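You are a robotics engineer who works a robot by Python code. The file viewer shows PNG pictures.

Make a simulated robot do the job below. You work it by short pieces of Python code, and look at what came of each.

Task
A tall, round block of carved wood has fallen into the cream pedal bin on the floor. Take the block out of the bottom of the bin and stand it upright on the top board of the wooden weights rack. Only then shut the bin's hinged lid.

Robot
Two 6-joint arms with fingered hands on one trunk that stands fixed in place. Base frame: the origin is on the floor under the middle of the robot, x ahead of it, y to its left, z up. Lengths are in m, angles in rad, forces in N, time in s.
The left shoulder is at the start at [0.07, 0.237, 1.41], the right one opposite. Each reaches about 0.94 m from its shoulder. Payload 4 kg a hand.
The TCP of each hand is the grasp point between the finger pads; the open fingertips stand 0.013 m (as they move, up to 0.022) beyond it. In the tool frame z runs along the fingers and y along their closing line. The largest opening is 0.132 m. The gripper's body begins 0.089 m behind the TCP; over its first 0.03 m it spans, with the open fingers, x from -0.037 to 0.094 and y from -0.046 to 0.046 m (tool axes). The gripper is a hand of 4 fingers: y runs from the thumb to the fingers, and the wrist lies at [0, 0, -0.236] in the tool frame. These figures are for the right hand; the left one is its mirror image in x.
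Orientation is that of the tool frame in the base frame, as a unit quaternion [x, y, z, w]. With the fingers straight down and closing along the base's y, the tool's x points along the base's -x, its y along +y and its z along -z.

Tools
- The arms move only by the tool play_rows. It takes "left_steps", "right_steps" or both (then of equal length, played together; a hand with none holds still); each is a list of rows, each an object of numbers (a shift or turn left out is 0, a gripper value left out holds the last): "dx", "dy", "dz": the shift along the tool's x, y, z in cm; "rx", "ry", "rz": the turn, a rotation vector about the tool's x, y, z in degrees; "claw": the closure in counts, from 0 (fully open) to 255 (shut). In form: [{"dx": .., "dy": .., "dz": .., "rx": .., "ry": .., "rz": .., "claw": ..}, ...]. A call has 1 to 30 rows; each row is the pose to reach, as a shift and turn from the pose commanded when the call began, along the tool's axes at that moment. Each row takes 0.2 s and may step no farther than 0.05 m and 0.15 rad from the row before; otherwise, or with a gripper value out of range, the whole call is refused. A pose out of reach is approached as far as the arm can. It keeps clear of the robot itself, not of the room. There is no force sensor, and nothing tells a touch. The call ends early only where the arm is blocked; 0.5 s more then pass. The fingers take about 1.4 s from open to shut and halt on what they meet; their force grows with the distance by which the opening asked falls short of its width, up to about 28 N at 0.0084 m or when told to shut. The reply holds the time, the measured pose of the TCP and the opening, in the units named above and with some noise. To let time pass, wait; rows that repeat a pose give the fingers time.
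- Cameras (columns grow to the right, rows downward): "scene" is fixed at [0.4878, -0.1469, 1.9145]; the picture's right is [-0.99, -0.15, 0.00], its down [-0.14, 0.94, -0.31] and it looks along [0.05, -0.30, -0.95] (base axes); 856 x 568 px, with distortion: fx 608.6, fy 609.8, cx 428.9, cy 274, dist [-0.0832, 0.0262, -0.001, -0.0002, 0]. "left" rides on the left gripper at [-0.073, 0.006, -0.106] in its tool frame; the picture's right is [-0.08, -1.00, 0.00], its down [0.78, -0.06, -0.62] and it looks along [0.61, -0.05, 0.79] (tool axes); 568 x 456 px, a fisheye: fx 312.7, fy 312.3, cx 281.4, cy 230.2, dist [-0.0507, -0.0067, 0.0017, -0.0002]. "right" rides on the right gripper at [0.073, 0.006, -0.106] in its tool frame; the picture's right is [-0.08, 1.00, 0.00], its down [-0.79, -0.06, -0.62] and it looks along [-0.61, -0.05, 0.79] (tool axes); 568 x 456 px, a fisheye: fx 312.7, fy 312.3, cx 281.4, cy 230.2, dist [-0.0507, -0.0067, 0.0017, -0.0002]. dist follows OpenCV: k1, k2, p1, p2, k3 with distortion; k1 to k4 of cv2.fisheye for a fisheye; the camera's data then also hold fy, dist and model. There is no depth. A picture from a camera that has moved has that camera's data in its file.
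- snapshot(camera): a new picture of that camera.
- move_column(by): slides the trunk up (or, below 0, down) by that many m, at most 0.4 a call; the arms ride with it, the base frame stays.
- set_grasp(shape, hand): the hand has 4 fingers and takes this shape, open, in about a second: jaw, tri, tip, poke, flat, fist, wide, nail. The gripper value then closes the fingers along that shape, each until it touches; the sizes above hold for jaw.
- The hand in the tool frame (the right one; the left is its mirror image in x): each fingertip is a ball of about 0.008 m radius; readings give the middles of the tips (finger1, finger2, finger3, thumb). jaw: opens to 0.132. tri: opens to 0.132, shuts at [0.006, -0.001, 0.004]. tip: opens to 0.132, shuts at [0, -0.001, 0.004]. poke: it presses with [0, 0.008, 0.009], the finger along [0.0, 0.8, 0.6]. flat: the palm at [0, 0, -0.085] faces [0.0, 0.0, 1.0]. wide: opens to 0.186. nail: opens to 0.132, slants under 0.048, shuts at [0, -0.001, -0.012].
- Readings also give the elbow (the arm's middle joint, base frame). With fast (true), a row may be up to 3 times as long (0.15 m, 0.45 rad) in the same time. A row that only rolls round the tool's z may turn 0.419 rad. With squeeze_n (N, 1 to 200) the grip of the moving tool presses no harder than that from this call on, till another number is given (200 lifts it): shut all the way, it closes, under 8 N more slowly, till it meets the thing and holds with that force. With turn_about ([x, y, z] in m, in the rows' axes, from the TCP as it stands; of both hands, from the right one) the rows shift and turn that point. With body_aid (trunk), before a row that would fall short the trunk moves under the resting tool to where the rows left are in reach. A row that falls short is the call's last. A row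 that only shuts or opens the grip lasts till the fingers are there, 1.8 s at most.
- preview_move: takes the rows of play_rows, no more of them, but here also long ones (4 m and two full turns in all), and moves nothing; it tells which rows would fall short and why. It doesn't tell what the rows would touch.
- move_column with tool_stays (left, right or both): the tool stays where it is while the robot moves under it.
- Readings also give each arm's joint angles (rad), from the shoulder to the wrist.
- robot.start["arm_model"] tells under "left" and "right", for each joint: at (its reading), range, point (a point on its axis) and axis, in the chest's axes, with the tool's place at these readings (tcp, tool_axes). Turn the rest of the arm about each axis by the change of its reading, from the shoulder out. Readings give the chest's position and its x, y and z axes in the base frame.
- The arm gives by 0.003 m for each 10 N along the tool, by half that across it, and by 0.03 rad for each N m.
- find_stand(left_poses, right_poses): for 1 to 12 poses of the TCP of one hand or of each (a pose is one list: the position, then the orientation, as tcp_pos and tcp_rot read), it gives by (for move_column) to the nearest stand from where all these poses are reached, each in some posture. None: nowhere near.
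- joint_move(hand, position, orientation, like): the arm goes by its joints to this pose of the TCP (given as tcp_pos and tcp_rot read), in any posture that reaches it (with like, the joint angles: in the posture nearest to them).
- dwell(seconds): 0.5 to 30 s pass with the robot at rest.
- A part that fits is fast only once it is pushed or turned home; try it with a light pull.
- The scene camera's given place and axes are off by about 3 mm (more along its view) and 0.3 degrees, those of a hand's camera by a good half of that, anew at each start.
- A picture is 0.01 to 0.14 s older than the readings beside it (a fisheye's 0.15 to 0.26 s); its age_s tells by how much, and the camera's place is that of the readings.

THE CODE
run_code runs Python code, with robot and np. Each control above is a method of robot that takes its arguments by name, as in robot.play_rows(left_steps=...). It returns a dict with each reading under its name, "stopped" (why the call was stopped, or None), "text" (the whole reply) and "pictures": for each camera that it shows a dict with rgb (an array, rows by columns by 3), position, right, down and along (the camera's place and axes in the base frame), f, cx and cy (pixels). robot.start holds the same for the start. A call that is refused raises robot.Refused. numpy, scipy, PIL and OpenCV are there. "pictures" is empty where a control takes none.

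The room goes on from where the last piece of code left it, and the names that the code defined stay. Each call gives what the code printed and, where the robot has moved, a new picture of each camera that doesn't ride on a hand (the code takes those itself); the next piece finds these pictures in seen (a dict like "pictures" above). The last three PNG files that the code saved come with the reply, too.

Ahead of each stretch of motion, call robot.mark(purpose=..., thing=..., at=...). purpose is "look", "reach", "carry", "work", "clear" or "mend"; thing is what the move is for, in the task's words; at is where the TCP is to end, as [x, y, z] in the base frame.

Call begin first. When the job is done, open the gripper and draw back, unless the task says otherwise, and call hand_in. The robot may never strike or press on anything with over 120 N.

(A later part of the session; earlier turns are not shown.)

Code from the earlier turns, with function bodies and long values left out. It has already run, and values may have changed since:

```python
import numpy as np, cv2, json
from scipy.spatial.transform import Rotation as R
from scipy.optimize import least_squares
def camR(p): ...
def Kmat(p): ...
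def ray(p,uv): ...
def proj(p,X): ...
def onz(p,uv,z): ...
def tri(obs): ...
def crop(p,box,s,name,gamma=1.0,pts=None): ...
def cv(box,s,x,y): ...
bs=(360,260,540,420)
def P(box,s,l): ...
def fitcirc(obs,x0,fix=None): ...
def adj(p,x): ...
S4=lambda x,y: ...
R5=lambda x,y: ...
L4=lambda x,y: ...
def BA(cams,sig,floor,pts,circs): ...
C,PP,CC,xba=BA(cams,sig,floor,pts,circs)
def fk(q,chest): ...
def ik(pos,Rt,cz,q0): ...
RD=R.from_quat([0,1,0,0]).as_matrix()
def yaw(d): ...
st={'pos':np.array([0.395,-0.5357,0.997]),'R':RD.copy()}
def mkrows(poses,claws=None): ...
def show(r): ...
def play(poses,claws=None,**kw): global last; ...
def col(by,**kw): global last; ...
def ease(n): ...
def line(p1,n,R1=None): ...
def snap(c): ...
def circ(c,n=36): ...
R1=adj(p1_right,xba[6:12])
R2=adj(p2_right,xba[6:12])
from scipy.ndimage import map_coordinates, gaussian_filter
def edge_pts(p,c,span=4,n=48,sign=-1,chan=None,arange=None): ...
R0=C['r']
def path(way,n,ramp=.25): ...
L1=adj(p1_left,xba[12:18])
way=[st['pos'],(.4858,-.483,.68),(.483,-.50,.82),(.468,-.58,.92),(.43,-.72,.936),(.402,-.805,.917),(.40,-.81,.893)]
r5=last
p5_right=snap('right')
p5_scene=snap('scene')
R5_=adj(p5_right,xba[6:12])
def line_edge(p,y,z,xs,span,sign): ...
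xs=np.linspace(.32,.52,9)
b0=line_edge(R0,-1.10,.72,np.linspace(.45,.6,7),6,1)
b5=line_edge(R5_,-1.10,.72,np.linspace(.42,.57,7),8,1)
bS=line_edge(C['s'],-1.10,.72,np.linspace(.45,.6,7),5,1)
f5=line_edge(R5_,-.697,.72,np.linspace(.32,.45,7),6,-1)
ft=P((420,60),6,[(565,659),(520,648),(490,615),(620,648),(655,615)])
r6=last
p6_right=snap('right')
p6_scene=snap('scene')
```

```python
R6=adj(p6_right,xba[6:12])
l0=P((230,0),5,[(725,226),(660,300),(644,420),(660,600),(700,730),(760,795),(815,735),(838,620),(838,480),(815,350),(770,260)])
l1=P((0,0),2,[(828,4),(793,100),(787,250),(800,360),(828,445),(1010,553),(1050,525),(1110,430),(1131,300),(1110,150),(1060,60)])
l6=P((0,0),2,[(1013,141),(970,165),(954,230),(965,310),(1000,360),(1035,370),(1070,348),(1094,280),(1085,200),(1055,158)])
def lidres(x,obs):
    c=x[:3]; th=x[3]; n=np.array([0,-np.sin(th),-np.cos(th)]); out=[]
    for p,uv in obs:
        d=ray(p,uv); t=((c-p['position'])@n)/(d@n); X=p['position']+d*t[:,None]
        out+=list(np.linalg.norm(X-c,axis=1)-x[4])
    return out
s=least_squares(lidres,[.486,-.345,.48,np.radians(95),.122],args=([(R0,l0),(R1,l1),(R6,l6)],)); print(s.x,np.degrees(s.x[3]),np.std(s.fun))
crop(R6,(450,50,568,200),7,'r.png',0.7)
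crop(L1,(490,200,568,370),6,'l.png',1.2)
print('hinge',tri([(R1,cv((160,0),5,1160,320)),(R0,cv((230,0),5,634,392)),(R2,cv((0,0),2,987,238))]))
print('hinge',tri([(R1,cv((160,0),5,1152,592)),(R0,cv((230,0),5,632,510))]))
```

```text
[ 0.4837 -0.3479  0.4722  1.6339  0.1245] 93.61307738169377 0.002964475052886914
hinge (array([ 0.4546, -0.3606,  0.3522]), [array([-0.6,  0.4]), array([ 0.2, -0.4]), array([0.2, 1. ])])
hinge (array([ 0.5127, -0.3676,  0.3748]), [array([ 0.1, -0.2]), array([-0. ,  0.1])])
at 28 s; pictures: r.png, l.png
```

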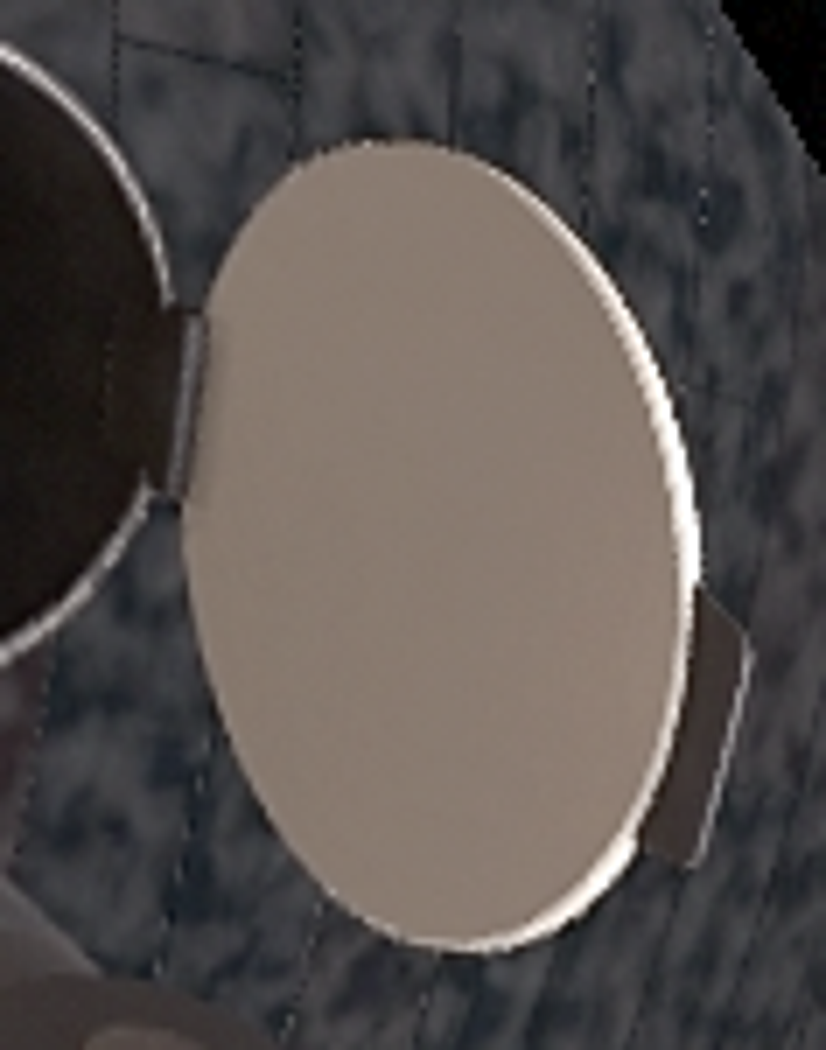

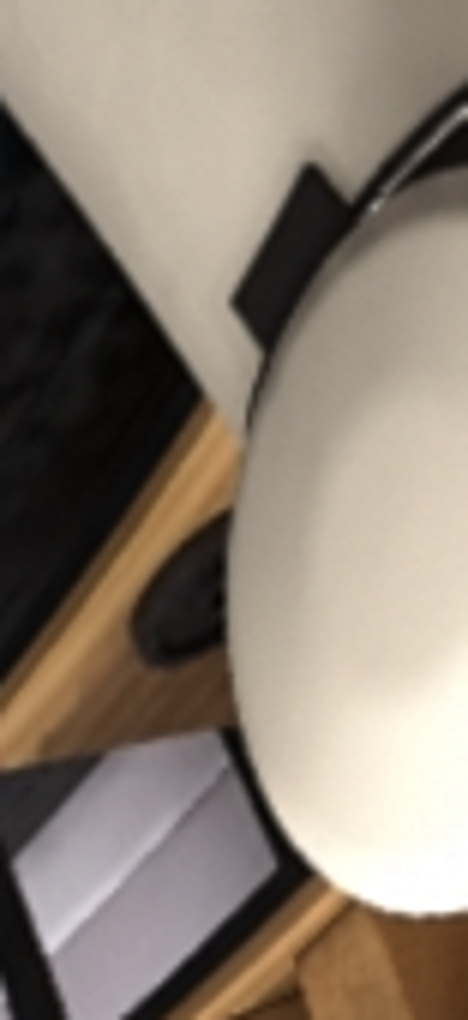

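```python
H=np.array([.4855,-.357,.347])
def arc(th,rho=.225,h=.035):
    t=np.radians(th); return H+np.array([0,-rho*np.cos(t)+h*np.sin(t),rho*np.sin(t)+h*np.cos(t)])
def tilt(a,b=0): return (R.from_euler('y',-b,degrees=True)*R.from_euler('x',-a,degrees=True)).as_matrix()@RD
print(tilt(20,10)[:,2])
way=[st['pos'],(.40,-.81,.925),(.403,-.79,.962),(.425,-.70,.968),(.46,-.55,.905),(.48,-.37,.76),(.4855,-.275,.655),(.4855,-.265,.60),(.4855,-.275,.575)]
Pa=path(way,25,.2); n=len(Pa)
w=np.clip((np.arange(n)-8)/(n-11),0,1); w=.5-.5*np.cos(np.pi*w)
appr=[(p,tilt(20*s,0)) for p,s in zip(Pa,w)]
push=[(arc(t),tilt(20,0)) for t in (95,85,75,65,55,45,35,25)]
q=np.array(r6['right_joint angles'])
for p,Rm in appr+push:
    q,e,pp=ik(p,Rm,1.2,q); print(p.round(3),round(e,4),q.round(2),pp[3].round(2),pp[5].round(2))
print(np.linalg.norm(np.diff(np.vstack([st['pos'],Pa]),axis=0),axis=1).max())
print(robot.preview_move(right_steps=mkrows(appr+push[1::2]))['text'])
```

```text
[ 0.1632 -0.342  -0.9254]
[ 0.4   -0.81   0.879] 0.0 [ 0.46  1.2   0.    0.82  1.   -1.67 -2.27] [ 0.15 -0.57  1.1 ] [ 0.4  -0.81  1.11]
[ 0.4   -0.81   0.896] 0.0 [ 0.47  1.22  0.    0.84  1.   -1.7  -2.26] [ 0.15 -0.57  1.1 ] [ 0.4  -0.81  1.13]
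[ 0.4   -0.81   0.923] 0.0 [ 0.51  1.24  0.    0.85  1.   -1.75 -2.25] [ 0.15 -0.58  1.11] [ 0.4  -0.81  1.16]
[ 0.402 -0.799  0.954] 0.0 [ 0.5   1.28  0.    0.93  1.05 -1.81 -2.2 ] [ 0.15 -0.58  1.13] [ 0.4  -0.8   1.19]
[ 0.408 -0.765  0.965] 0.0 [ 0.31  1.38  0.    1.11  1.26 -1.76 -2.03] [ 0.12 -0.59  1.15] [ 0.41 -0.77  1.2 ]
[ 0.418 -0.728  0.968] 0.0 [ 0.1   1.51  0.    1.26  1.48 -1.65 -1.88] [ 0.1  -0.59  1.18] [ 0.42 -0.73  1.2 ]
[ 0.427 -0.691  0.968] 0.0022 [ 0.01  1.57  0.    1.38  1.57 -1.59 -1.77] [ 0.1 -0.6  1.2] [ 0.43 -0.69  1.2 ]
[ 0.436 -0.655  0.96 ] 0.0017 [-0.01  1.57  0.    1.49  1.57 -1.56 -1.66] [ 0.1 -0.6  1.2] [ 0.44 -0.66  1.2 ]
[ 0.445 -0.621  0.945] 0.0 [ 0.07  1.45  0.    1.58  1.45 -1.65 -1.56] [ 0.1  -0.59  1.16] [ 0.45 -0.62  1.18]
[ 0.453 -0.588  0.927] 0.0 [ 0.14  1.32  0.    1.65  1.33 -1.73 -1.49] [ 0.11 -0.58  1.12] [ 0.45 -0.59  1.16]
[ 0.459 -0.555  0.908] 0.0 [ 0.18  1.2   0.    1.72  1.21 -1.8  -1.43] [ 0.12 -0.57  1.08] [ 0.46 -0.55  1.14]
[ 0.464 -0.523  0.889] 0.0 [ 0.2   1.07  0.    1.79  1.08 -1.88 -1.39] [ 0.13 -0.55  1.04] [ 0.46 -0.51  1.12]
[ 0.468 -0.492  0.867] 0.0 [ 0.21  0.93  0.    1.84  0.93 -1.95 -1.37] [ 0.15 -0.52  1.  ] [ 0.47 -0.48  1.1 ]
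[ 0.472 -0.462  0.843] 0.0008 [ 0.21  0.78  0.    1.87  0.75 -2.01 -1.38] [ 0.15 -0.49  0.96] [ 0.47 -0.44  1.08]
[ 0.475 -0.433  0.818] 0.0088 [ 0.18  0.66  0.    1.9   0.59 -2.01 -1.41] [ 0.15 -0.46  0.93] [ 0.47 -0.41  1.05]
[ 0.477 -0.405  0.793] 0.013 [ 0.16  0.5   0.    1.9   0.38 -2.01 -1.48] [ 0.15 -0.41  0.9 ] [ 0.47 -0.37  1.02]
[ 0.479 -0.377  0.767] 0.0091 [ 0.16  0.33  0.    1.87  0.13 -2.01 -1.57] [ 0.16 -0.35  0.87] [ 0.48 -0.33  0.99]
[ 0.481 -0.349  0.741] 0.0 [ 0.16  0.18  0.    1.84 -0.08 -1.99 -1.63] [ 0.16 -0.3   0.86] [ 0.48 -0.29  0.97]
[ 0.483 -0.32   0.716] 0.0 [ 0.15  0.05  0.    1.79 -0.24 -1.92 -1.66] [ 0.15 -0.26  0.85] [ 0.48 -0.25  0.94]
[ 0.485 -0.293  0.688] 0.0 [ 0.13 -0.05  0.    1.72 -0.37 -1.83 -1.66] [ 0.15 -0.22  0.85] [ 0.48 -0.22  0.91]
[ 0.485 -0.275  0.656] 0.0 [ 0.12 -0.1   0.    1.62 -0.44 -1.73 -1.63] [ 0.14 -0.2   0.85] [ 0.49 -0.2   0.88]
[ 0.486 -0.267  0.623] 0.0 [ 0.12 -0.12  0.    1.53 -0.47 -1.64 -1.59] [ 0.14 -0.19  0.85] [ 0.49 -0.19  0.85]
[ 0.486 -0.265  0.596] 0.0 [ 0.12 -0.12  0.    1.44 -0.47 -1.57 -1.55] [ 0.14 -0.19  0.85] [ 0.49 -0.18  0.82]
[ 0.486 -0.272  0.58 ] 0.0 [ 0.13 -0.1   0.    1.39 -0.45 -1.53 -1.54] [ 0.15 -0.2   0.85] [ 0.49 -0.19  0.8 ]
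[ 0.486 -0.275  0.575] 0.0 [ 0.13 -0.09  0.    1.37 -0.44 -1.52 -1.53] [ 0.15 -0.2   0.85] [ 0.49 -0.19  0.8 ]
[ 0.486 -0.303  0.568] 0.0 [ 0.13 -0.03  0.    1.36 -0.38 -1.5  -1.54] [ 0.15 -0.23  0.85] [ 0.49 -0.22  0.79]
[ 0.486 -0.342  0.574] 0.0 [ 0.13  0.05  0.    1.38 -0.3  -1.51 -1.56] [ 0.15 -0.26  0.85] [ 0.49 -0.26  0.8 ]
[ 0.486 -0.381  0.573] 0.0 [ 0.13  0.14  0.    1.36 -0.21 -1.49 -1.57] [ 0.15 -0.29  0.85] [ 0.49 -0.3   0.8 ]
[ 0.486 -0.42   0.566] 0.0 [ 0.14  0.22  0.    1.3  -0.14 -1.44 -1.58] [ 0.15 -0.31  0.86] [ 0.49 -0.34  0.79]
[ 0.486 -0.457  0.551] 0.0 [ 0.17  0.28  0.    1.21 -0.08 -1.36 -1.6 ] [ 0.16 -0.34  0.87] [ 0.49 -0.38  0.77]
[ 0.486 -0.491  0.531] 0.0 [ 0.21  0.32  0.    1.06 -0.04 -1.26 -1.62] [ 0.17 -0.35  0.87] [ 0.49 -0.41  0.75]
[ 0.486 -0.521  0.505] 0.0 [ 0.28  0.34  0.    0.86 -0.02 -1.12 -1.65] [ 0.19 -0.36  0.88] [ 0.49 -0.44  0.73]
[ 0.486 -0.546  0.474] 0.0 [ 0.42  0.35  0.    0.52 -0.04 -0.91 -1.69] [ 0.24 -0.36  0.91] [ 0.49 -0.47  0.7 ]
0.038249484869599656
right hand would fall short: row 7, 8, 16, 17, 18, 19, 20, 21, 22, 23, 24, 25, 26, 27, 28, 29 (row 7: the arm can't take that pose from this posture; short by 0.029 m and 0.0 rad; another posture of the arm reaches the last pose; with body_aid the robot looks for a place from which the rows are in reach)
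right fingertips at the last pose, as now bent (base frame): [[0.463, -0.511, 0.456], [0.486, -0.506, 0.454], [0.509, -0.514, 0.457], [0.486, -0.588, 0.486]]
at 28 s; pictures: scene
```

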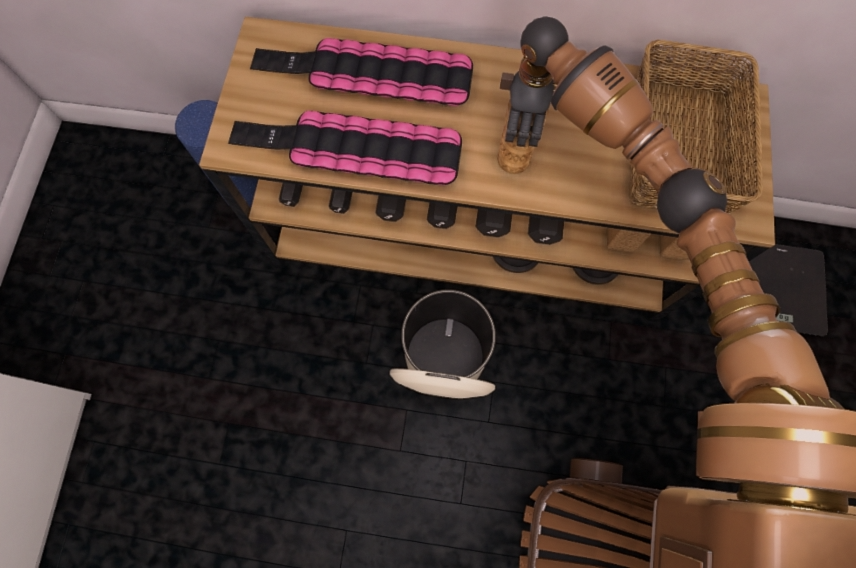

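```python
way=[st['pos'],(.40,-.81,.922),(.408,-.798,.953),(.437,-.755,.962),(.468,-.67,.948),(.49,-.54,.875),(.492,-.37,.745),(.4855,-.278,.655),(.4855,-.267,.60),(.4855,-.275,.575)]
Pa=path(way,24,.2); n=len(Pa)
w=np.clip((np.arange(n)-8)/(n-11),0,1); w=.5-.5*np.cos(np.pi*w)
w2=np.clip((np.arange(n)-8)/9,0,1); w2=.5-.5*np.cos(np.pi*w2)
appr=[(p,tilt(20*s,10*s2)) for p,s,s2 in zip(Pa,w,w2)]
push=[(arc(t),tilt(20,10)) for t in (95,85,75,65,55,45,35,25)]
q=np.array(r6['right_joint angles'])
for p,Rm in appr+push:
    q,e,pp=ik(p,Rm,1.2,q); print(p.round(3),round(e,4),q.round(2),pp[3].round(2),pp[5].round(2))
print(np.linalg.norm(np.diff(np.vstack([st['pos'],Pa]),axis=0),axis=1).max())
print(robot.preview_move(right_steps=mkrows(appr+push[1::2]))['text'])
```

```text
[ 0.4   -0.81   0.879] 0.0 [ 0.46  1.2   0.    0.82  1.   -1.67 -2.27] [ 0.15 -0.57  1.1 ] [ 0.4  -0.81  1.12]
[ 0.4   -0.81   0.898] 0.0 [ 0.47  1.22  0.    0.84  1.   -1.7  -2.26] [ 0.15 -0.57  1.11] [ 0.4  -0.81  1.13]
[ 0.4   -0.81   0.926] 0.0 [ 0.51  1.24  0.    0.86  0.99 -1.76 -2.25] [ 0.15 -0.58  1.11] [ 0.4  -0.81  1.16]
[ 0.411 -0.794  0.955] 0.0 [ 0.55  1.25  0.    0.93  0.99 -1.83 -2.2 ] [ 0.16 -0.58  1.12] [ 0.41 -0.79  1.19]
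[ 0.433 -0.763  0.962] 0.0 [ 0.55  1.22  0.    1.03  1.   -1.87 -2.1 ] [ 0.16 -0.57  1.11] [ 0.43 -0.76  1.2 ]
[ 0.449 -0.727  0.96 ] 0.0 [ 0.5   1.21  0.    1.16  1.04 -1.89 -1.98] [ 0.16 -0.57  1.1 ] [ 0.45 -0.73  1.2 ]
[ 0.462 -0.691  0.953] 0.0 [ 0.45  1.19  0.    1.27  1.08 -1.9  -1.86] [ 0.16 -0.57  1.09] [ 0.46 -0.69  1.19]
[ 0.472 -0.654  0.943] 0.0 [ 0.41  1.17  0.    1.38  1.1  -1.9  -1.76] [ 0.15 -0.57  1.08] [ 0.47 -0.65  1.18]
[ 0.48  -0.619  0.927] 0.0 [ 0.37  1.12  0.    1.47  1.09 -1.9  -1.67] [ 0.16 -0.56  1.07] [ 0.48 -0.62  1.16]
[ 0.486 -0.586  0.906] 0.0 [ 0.34  1.07  0.    1.55  1.05 -1.89 -1.59] [ 0.16 -0.55  1.05] [ 0.48 -0.58  1.14]
[ 0.489 -0.553  0.884] 0.0 [ 0.29  1.01  0.    1.63  1.   -1.88 -1.52] [ 0.15 -0.54  1.03] [ 0.48 -0.55  1.12]
[ 0.49  -0.521  0.862] 0.0 [ 0.24  0.94  0.    1.72  0.93 -1.86 -1.46] [ 0.15 -0.53  1.  ] [ 0.48 -0.51  1.1 ]
[ 0.491 -0.488  0.84 ] 0.0 [ 0.2   0.85  0.    1.8   0.81 -1.86 -1.41] [ 0.15 -0.51  0.98] [ 0.47 -0.47  1.07]
[ 0.491 -0.457  0.816] 0.0 [ 0.17  0.73  0.    1.87  0.65 -1.87 -1.4 ] [ 0.14 -0.48  0.94] [ 0.47 -0.43  1.05]
[ 0.492 -0.426  0.792] 0.0 [ 0.14  0.59  0.    1.91  0.46 -1.88 -1.42] [ 0.14 -0.44  0.91] [ 0.46 -0.39  1.02]
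[ 0.492 -0.395  0.767] 0.0 [ 0.11  0.43  0.    1.92  0.25 -1.87 -1.48] [ 0.14 -0.39  0.88] [ 0.46 -0.35  1.  ]
[ 0.492 -0.365  0.741] 0.0 [ 0.08  0.27  0.    1.91  0.04 -1.83 -1.54] [ 0.13 -0.33  0.86] [ 0.45 -0.31  0.97]
[ 0.49  -0.334  0.717] 0.0 [ 0.06  0.12  0.    1.88 -0.16 -1.77 -1.59] [ 0.12 -0.28  0.85] [ 0.45 -0.27  0.94]
[ 0.488 -0.304  0.692] 0.0 [ 0.03 -0.01  0.    1.84 -0.32 -1.69 -1.61] [ 0.11 -0.23  0.84] [ 0.45 -0.23  0.91]
[ 0.486 -0.28   0.661] 0.0 [ 0.01 -0.1   0.    1.76 -0.43 -1.59 -1.6 ] [ 0.11 -0.2   0.84] [ 0.45 -0.2   0.88]
[ 0.486 -0.27   0.627] 0.0 [ 0.01 -0.13  0.    1.66 -0.47 -1.49 -1.55] [ 0.1  -0.19  0.85] [ 0.45 -0.19  0.85]
[ 0.486 -0.267  0.598] 0.0 [ 0.01 -0.13  0.    1.57 -0.48 -1.41 -1.51] [ 0.11 -0.19  0.85] [ 0.45 -0.19  0.82]
[ 0.486 -0.272  0.581] 0.0 [ 0.02 -0.11  0.    1.51 -0.47 -1.37 -1.49] [ 0.11 -0.2   0.84] [ 0.45 -0.19  0.8 ]
[ 0.486 -0.275  0.575] 0.0 [ 0.02 -0.1   0.    1.49 -0.46 -1.36 -1.48] [ 0.11 -0.2   0.84] [ 0.45 -0.19  0.79]
[ 0.486 -0.303  0.568] 0.0 [ 0.02 -0.04  0.    1.48 -0.39 -1.34 -1.48] [ 0.11 -0.22  0.84] [ 0.45 -0.22  0.79]
[ 0.486 -0.342  0.574] 0.0 [ 0.02  0.06  0.    1.5  -0.3  -1.35 -1.49] [ 0.11 -0.26  0.84] [ 0.45 -0.26  0.79]
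[ 0.486 -0.381  0.573] 0.0 [ 0.02  0.15  0.    1.48 -0.2  -1.34 -1.5 ] [ 0.11 -0.29  0.85] [ 0.45 -0.3   0.79]
[ 0.486 -0.42   0.566] 0.0 [ 0.03  0.24  0.    1.42 -0.12 -1.29 -1.5 ] [ 0.11 -0.32  0.85] [ 0.45 -0.34  0.78]
[ 0.486 -0.457  0.551] 0.0 [ 0.05  0.3   0.    1.33 -0.05 -1.21 -1.52] [ 0.12 -0.34  0.86] [ 0.45 -0.38  0.77]
[ 0.486 -0.491  0.531] 0.0 [ 0.08  0.35  0.    1.2  -0.   -1.12 -1.54] [ 0.13 -0.36  0.87] [ 0.45 -0.41  0.75]
[ 0.486 -0.521  0.505] 0.0 [ 0.14  0.37  0.    1.02  0.03 -0.99 -1.57] [ 0.15 -0.37  0.87] [ 0.45 -0.44  0.72]
[ 0.486 -0.546  0.474] 0.0 [ 0.24  0.37  0.    0.77  0.03 -0.83 -1.62] [ 0.18 -0.37  0.88] [ 0.45 -0.47  0.69]
0.03943547587700094
every row is in reach
right fingertips at the last pose, as now bent (base frame): [[0.467, -0.511, 0.452], [0.49, -0.506, 0.454], [0.512, -0.514, 0.461], [0.484, -0.588, 0.485]]
at 28 s; pictures: scene
```

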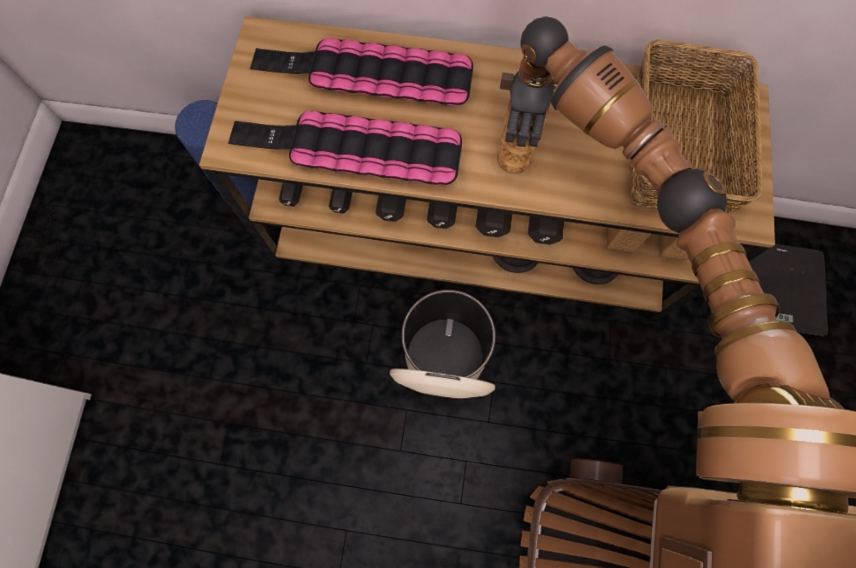

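```python
way=[st['pos'],(.40,-.81,.922),(.408,-.798,.953),(.437,-.755,.962),(.468,-.67,.948),(.49,-.54,.875),(.492,-.37,.745),(.4855,-.278,.66),(.4855,-.264,.605),(.4855,-.268,.575)]
Pa=path(way,24,.2)
appr=[(p,tilt(11*s,10*s2)) for p,s,s2 in zip(Pa,w,w2)]
pv=robot.preview_move(right_steps=mkrows(appr))['text']; print(pv)
assert pv.startswith('every row')
robot.mark(purpose='clear',thing='round block of carved wood',at=[float(v) for v in appr[6][0]])
play([(st['pos'].copy(),RD)]+appr[:7],[10]+[None]*7) if False else None
claws=[10]+[None]*8+list(np.linspace(40,255,9))+[None]*7
robot.mark(purpose='clear',thing='round block of carved wood',at=[0.40,-0.81,0.8725])
play([(st['pos'].copy(),RD)],[10])
robot.mark(purpose='reach',thing="the bin's hinged lid",at=[0.4855,-0.268,0.575])
play(appr,claws[1:]); r7=last
p7_right=snap('right'); p7_left=snap('left'); p7_scene=snap('scene')
crop(p7_right,(0,0,568,456),2,'r.png',0.8)
crop(p7_left,(400,100,568,400),4,'l.png',0.9)
crop(p7_scene,(420,60,600,220),6,'a.png',0.9)
```

```text
every row is in reach
right fingertips at the last pose, as now bent (base frame): [[0.466, -0.231, 0.559], [0.489, -0.225, 0.562], [0.511, -0.234, 0.567], [0.485, -0.311, 0.58]]
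stopped None
clock 30.7
right_tcp_pos [0.4011, -0.8097, 0.8724]
right_tcp_rot [0.0, 1.0, 0.0, -0.001]
right_finger_gap 0.1277
right_fingertips [[0.0231, 0.0705, 0.0049], [-0.0004, 0.0716, 0.005], [-0.0225, 0.071, 0.0051], [0.0001, -0.0734, 0.0038]]
right_joint angles [0.452, 1.199, 0.0, 0.815, 1.0, -1.665, -2.267]
right_elbow [0.1545, -0.5689, 1.0964]
chest position [0.0002, 0.0003, 1.1978]
stopped None
clock 35.9
right_tcp_pos [0.4859, -0.2666, 0.5751]
right_tcp_rot [0.009, 0.991, -0.096, 0.088]
right_finger_gap 0.0
right_fingertips [[0.023, 0.0036, 0.0049], [-0.0007, 0.0037, 0.0064], [-0.0223, 0.0035, 0.0054], [0.0002, -0.0123, 0.0037]]
right_joint angles [0.009, -0.037, 0.0, 1.546, -0.232, -1.384, -1.532]
right_elbow [0.105, -0.2237, 0.8381]
chest position [0.0, 0.0004, 1.1979]
at 36 s; pictures: scene, r.png, l.png, a.png
```

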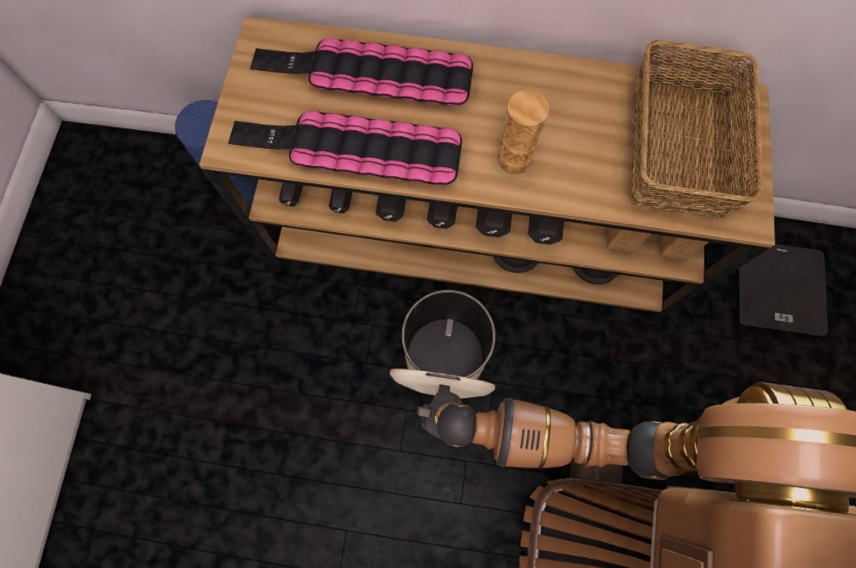

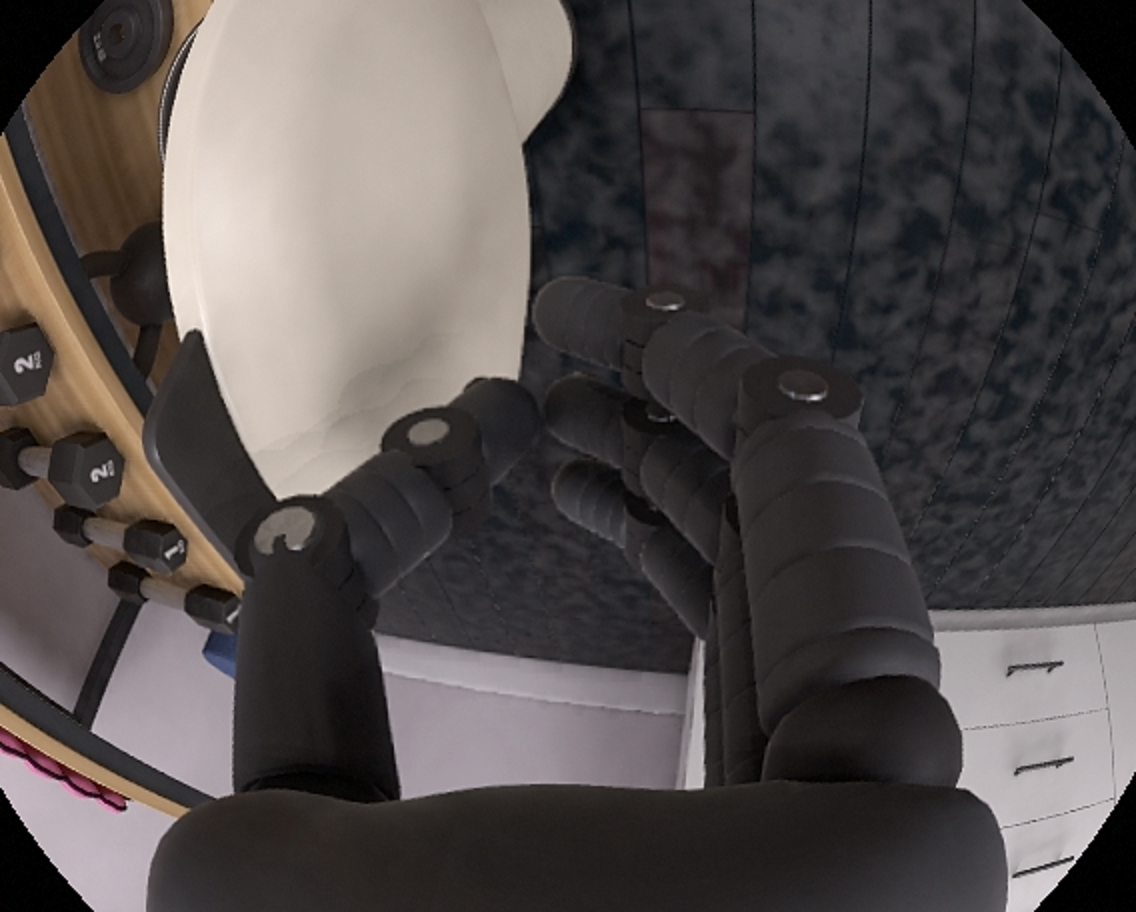

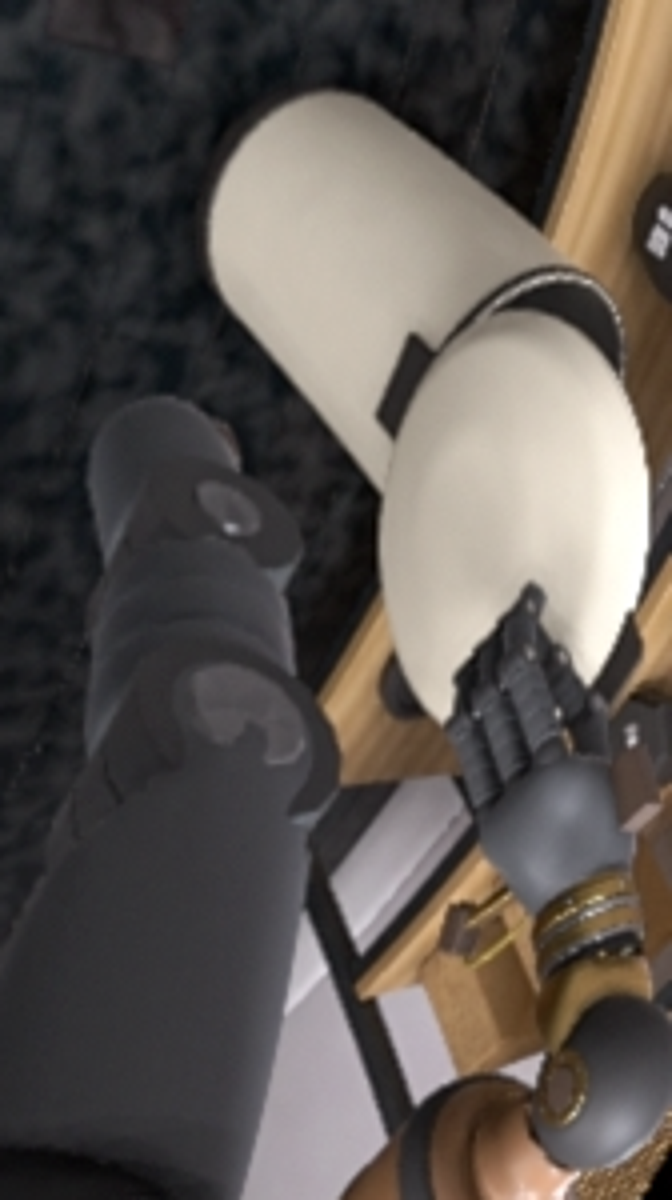

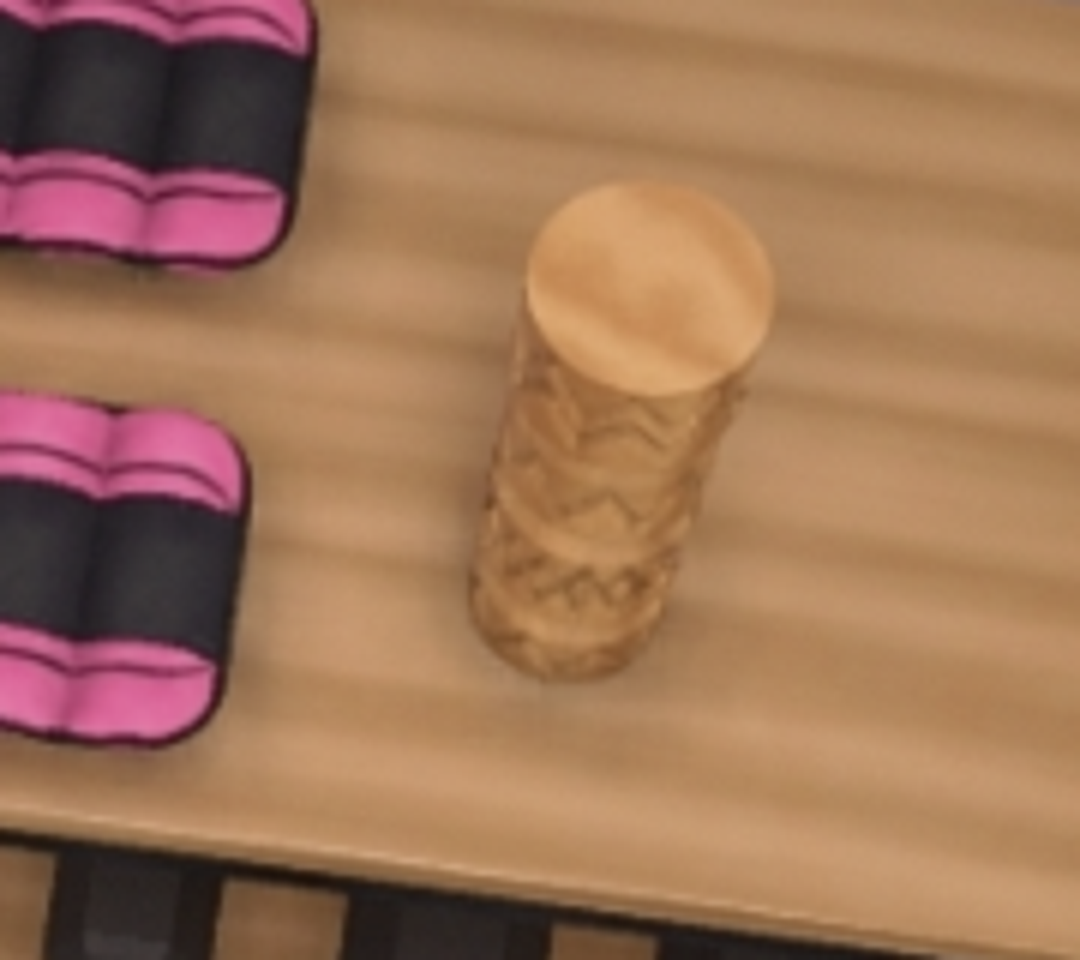

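```python
way=[st['pos'],arc(95),arc(85),arc(77),arc(68)]
Pp=path(way,11,.25)
ps=[(p,tilt(11+9*s,10)) for p,s in zip(Pp,ease(11))]
robot.mark(purpose='work',thing="the bin's hinged lid",at=[float(v) for v in Pp[-1]])
play(ps); r8=last
p8_right=snap('right'); p8_left=snap('left'); p8_scene=snap('scene')
crop(p8_right,(0,0,568,456),2,'r.png',0.8)
crop(p8_left,(400,100,568,400),4,'l.png',0.9)
crop(p8_scene,bs,6,'a.png',0.8)
```

```text
stopped None
clock 38.6
right_tcp_pos [0.4863, -0.4091, 0.5693]
right_tcp_rot [0.015, 0.981, -0.172, 0.088]
right_finger_gap 0.0
right_fingertips [[0.0234, -0.0039, 0.0013], [0.0002, 0.0103, 0.0081], [-0.023, -0.0042, 0.0008], [-0.0001, -0.0006, 0.0]]
right_joint angles [0.024, 0.215, 0.0, 1.456, -0.14, -1.311, -1.503]
right_elbow [0.1086, -0.3124, 0.849]
chest position [0.0001, -0.0, 1.1979]
at 39 s; pictures: scene, r.png, l.png, a.png
```

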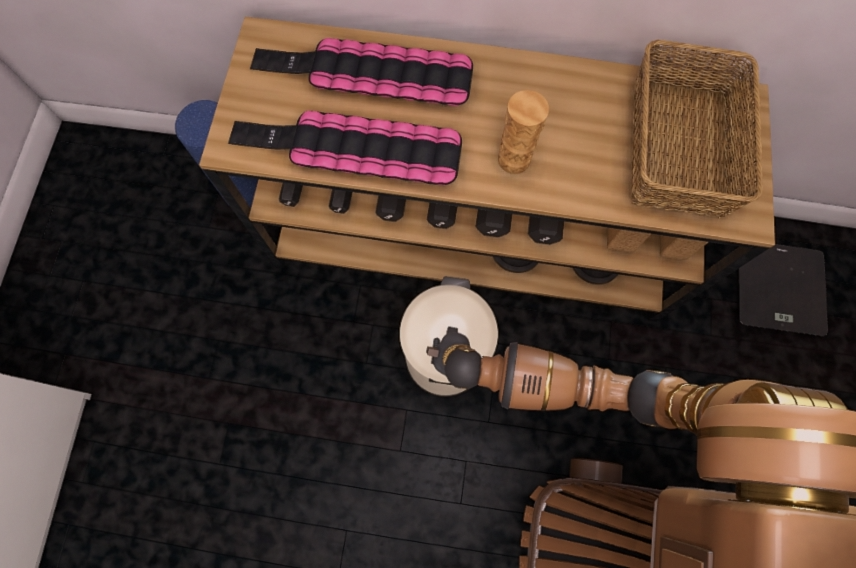

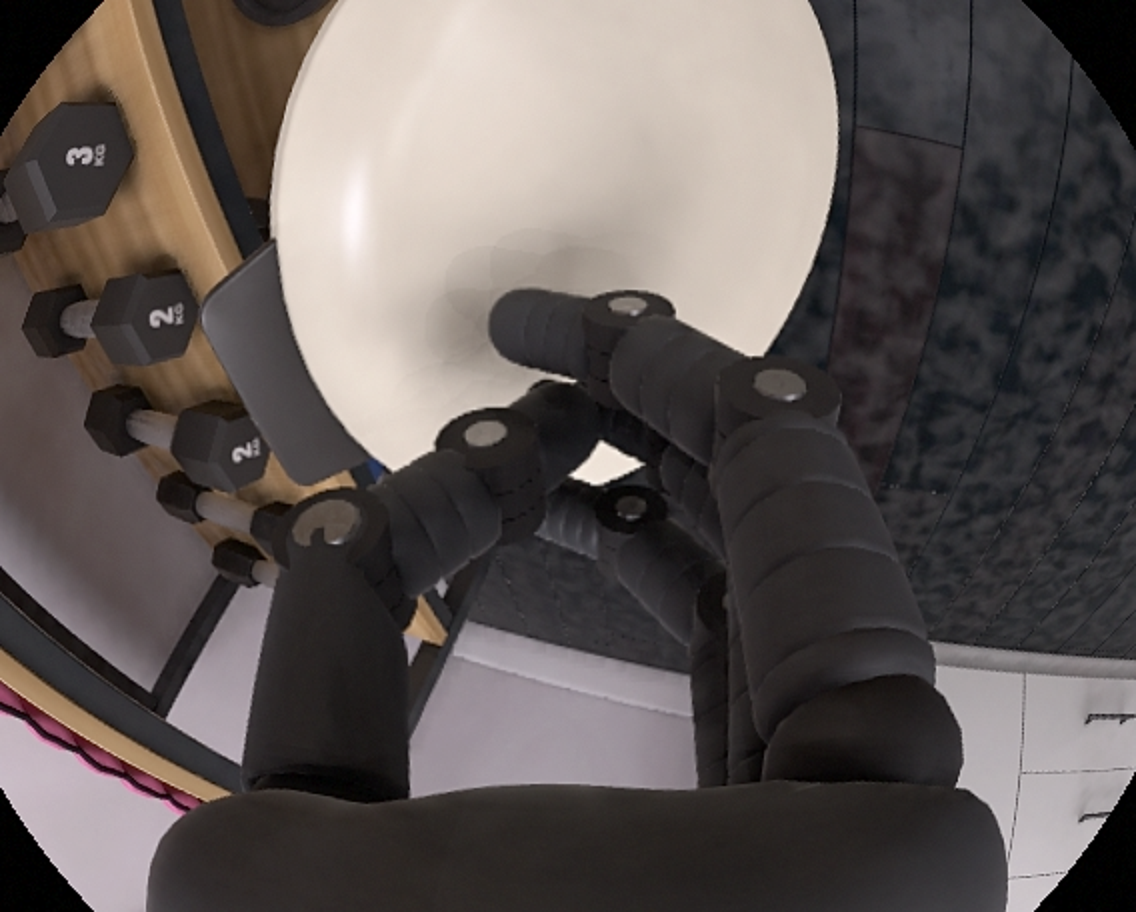

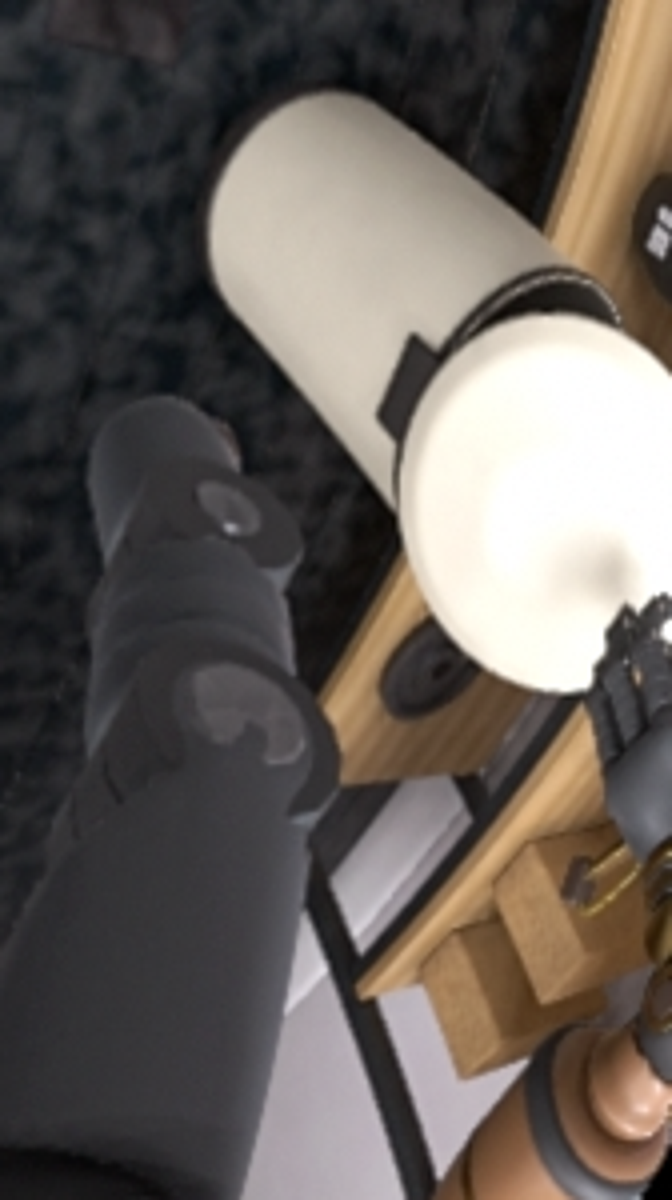

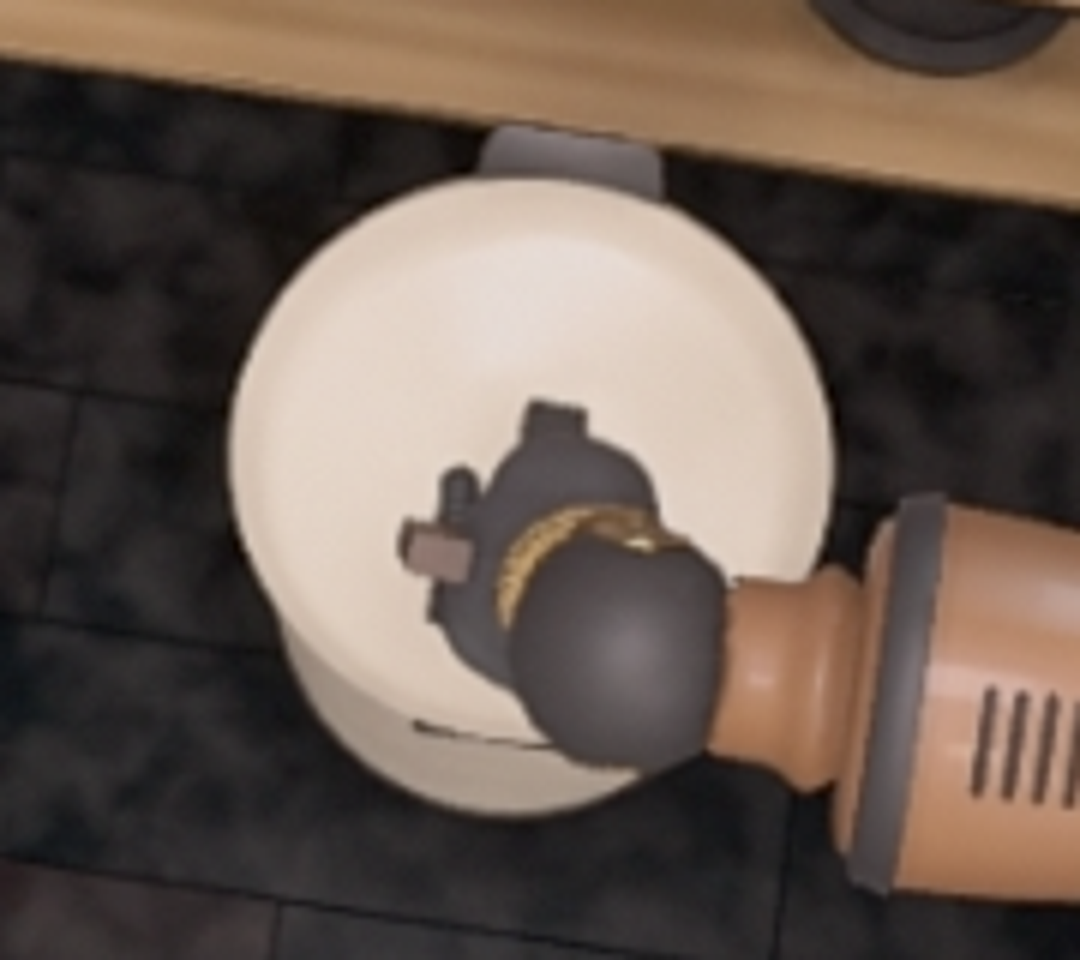

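```python
r=robot.snapshot(camera='right'); print(r.get('clock')); p9_right=r['pictures']['right']; p9_left=snap('left'); p9_scene=snap('scene')
R9=adj(p9_right,xba[6:12]); L9=adj(p9_left,xba[12:18]); S9=adj(p9_scene,xba[:6])
def lidc(th,h=0.0,r=.123):
    t=np.radians(th); u=np.array([0,-np.cos(t),np.sin(t)]); nn=np.array([0,np.sin(t),np.cos(t)]); a=np.linspace(0,2*np.pi,36,endpoint=False)
    return H+u*.124+nn*h+r*(np.cos(a)[:,None]*u+np.sin(a)[:,None]*np.array([1,0,0]))
crop(R9,(120,0,440,260),4,'r.png',0.9,proj(R9,lidc(0)))
crop(L9,(440,110,568,270),7,'l.png',0.9)
crop(S9,bs,6,'a.png',0.8,proj(S9,lidc(0)))
```

```text
None
at 42 s; pictures: r.png, l.png, a.png
```

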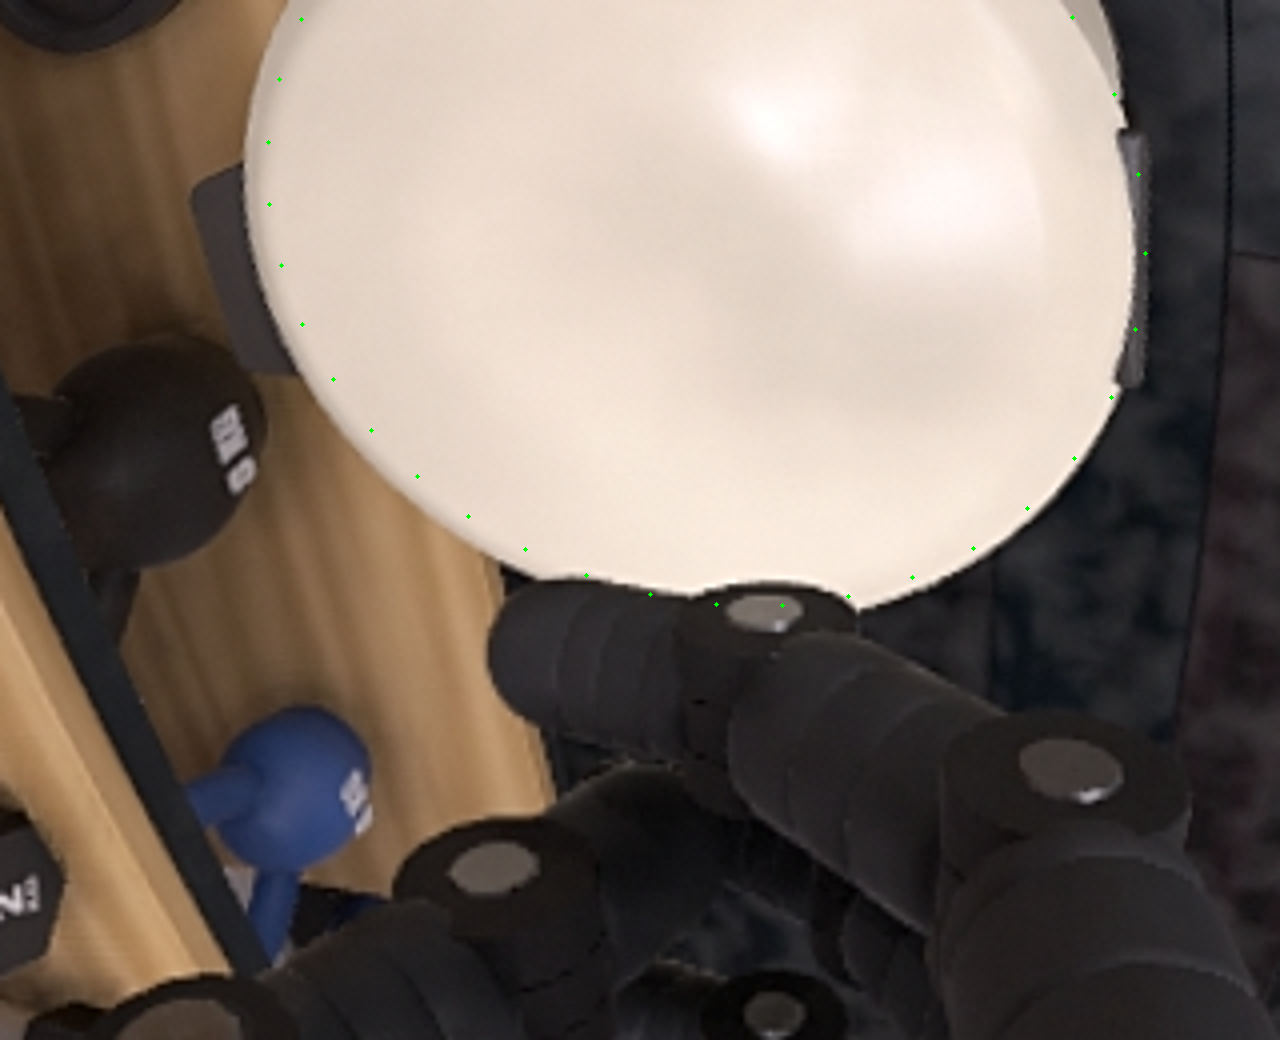

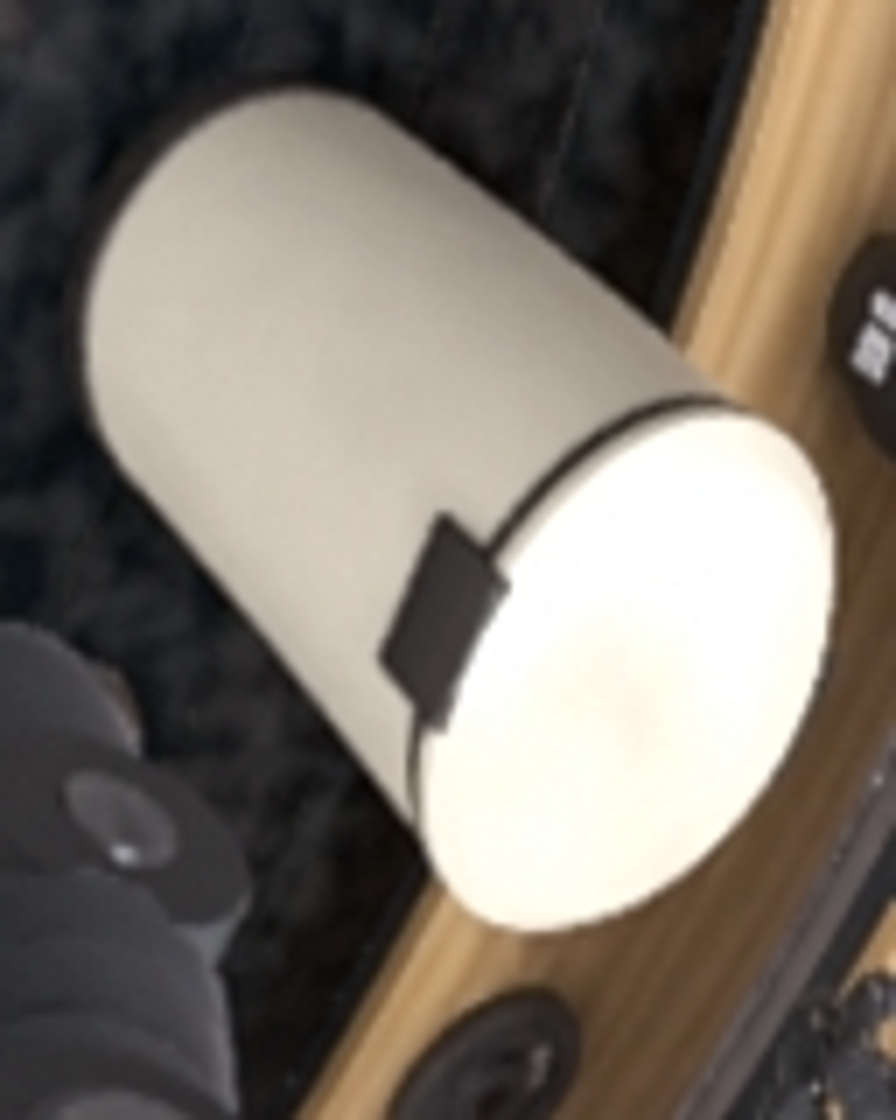

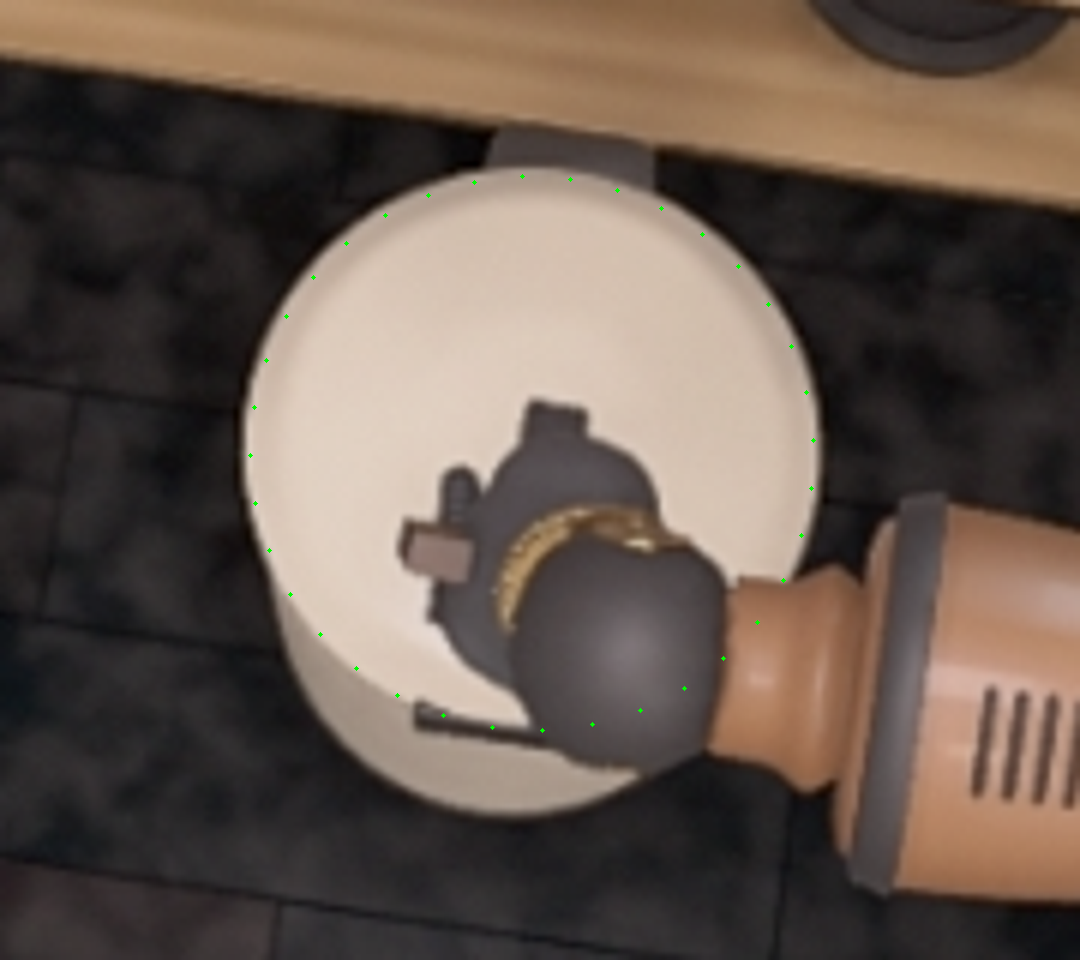

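```python
p10_right=snap('right'); p10_left=snap('left'); R10=adj(p10_right,xba[6:12]); L10=adj(p10_left,xba[12:18])
print('diff',np.abs(p10_right['rgb'].astype(int)-p9_right['rgb']).mean())
b=(120,0)
oR=P(b,4,[(290,0),(255,80),(245,170),(262,280),(320,400),(400,490),(480,550),(920,590),(1030,520),(1100,425),(1135,260),(1110,85)])
oS=P(bs,6,[(530,168),(400,198),(290,295),(244,430),(255,540),(670,205),(780,300),(822,440),(810,545)])
oL=P((440,110),7,[(720,411),(790,445),(830,530),(825,660),(750,810),(650,895),(540,930),(450,890)])
def lr(x):
    th,h,r=x; t=np.radians(th); u=np.array([0,-np.cos(t),np.sin(t)]); nn=np.array([0,np.sin(t),np.cos(t)]); c=H+u*.124+nn*h; out=[]
    for p,uv in((R9,oR),(S9,oS),(L9,oL)):
        d=ray(p,uv); X=p['position']+d*(((c-p['position'])@nn)/(d@nn))[:,None]; out+=list(np.linalg.norm(X-c,axis=1)-r)
    return out
s=least_squares(lr,[0,.008,.123]); print(s.x,np.std(s.fun))
print('tab corner',tri([(R9,cv(b,4,188,190)),(S9,cv(bs,6,657,145))]),tri([(R9,cv(b,4,252,374)),(S9,cv(bs,6,497,124))]))
crop(L10,(440,110,568,270),7,'l.png',1.3,np.vstack([proj(L10,circ(CC['rim'],48)),proj(L10,lidc(0,.01))]))
```

```text
diff 3.6121677065315874
[2.1626 0.0068 0.1234] 0.00285503133913649
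tab corner (array([ 0.4503, -0.6214,  0.3589]), [array([-0.4, -0.5]), array([-0.3,  0.1])]) (array([ 0.521 , -0.6232,  0.3521]), [array([0.2, 0.1]), array([ 0.1, -0.1])])
at 44 s; pictures: l.png
```

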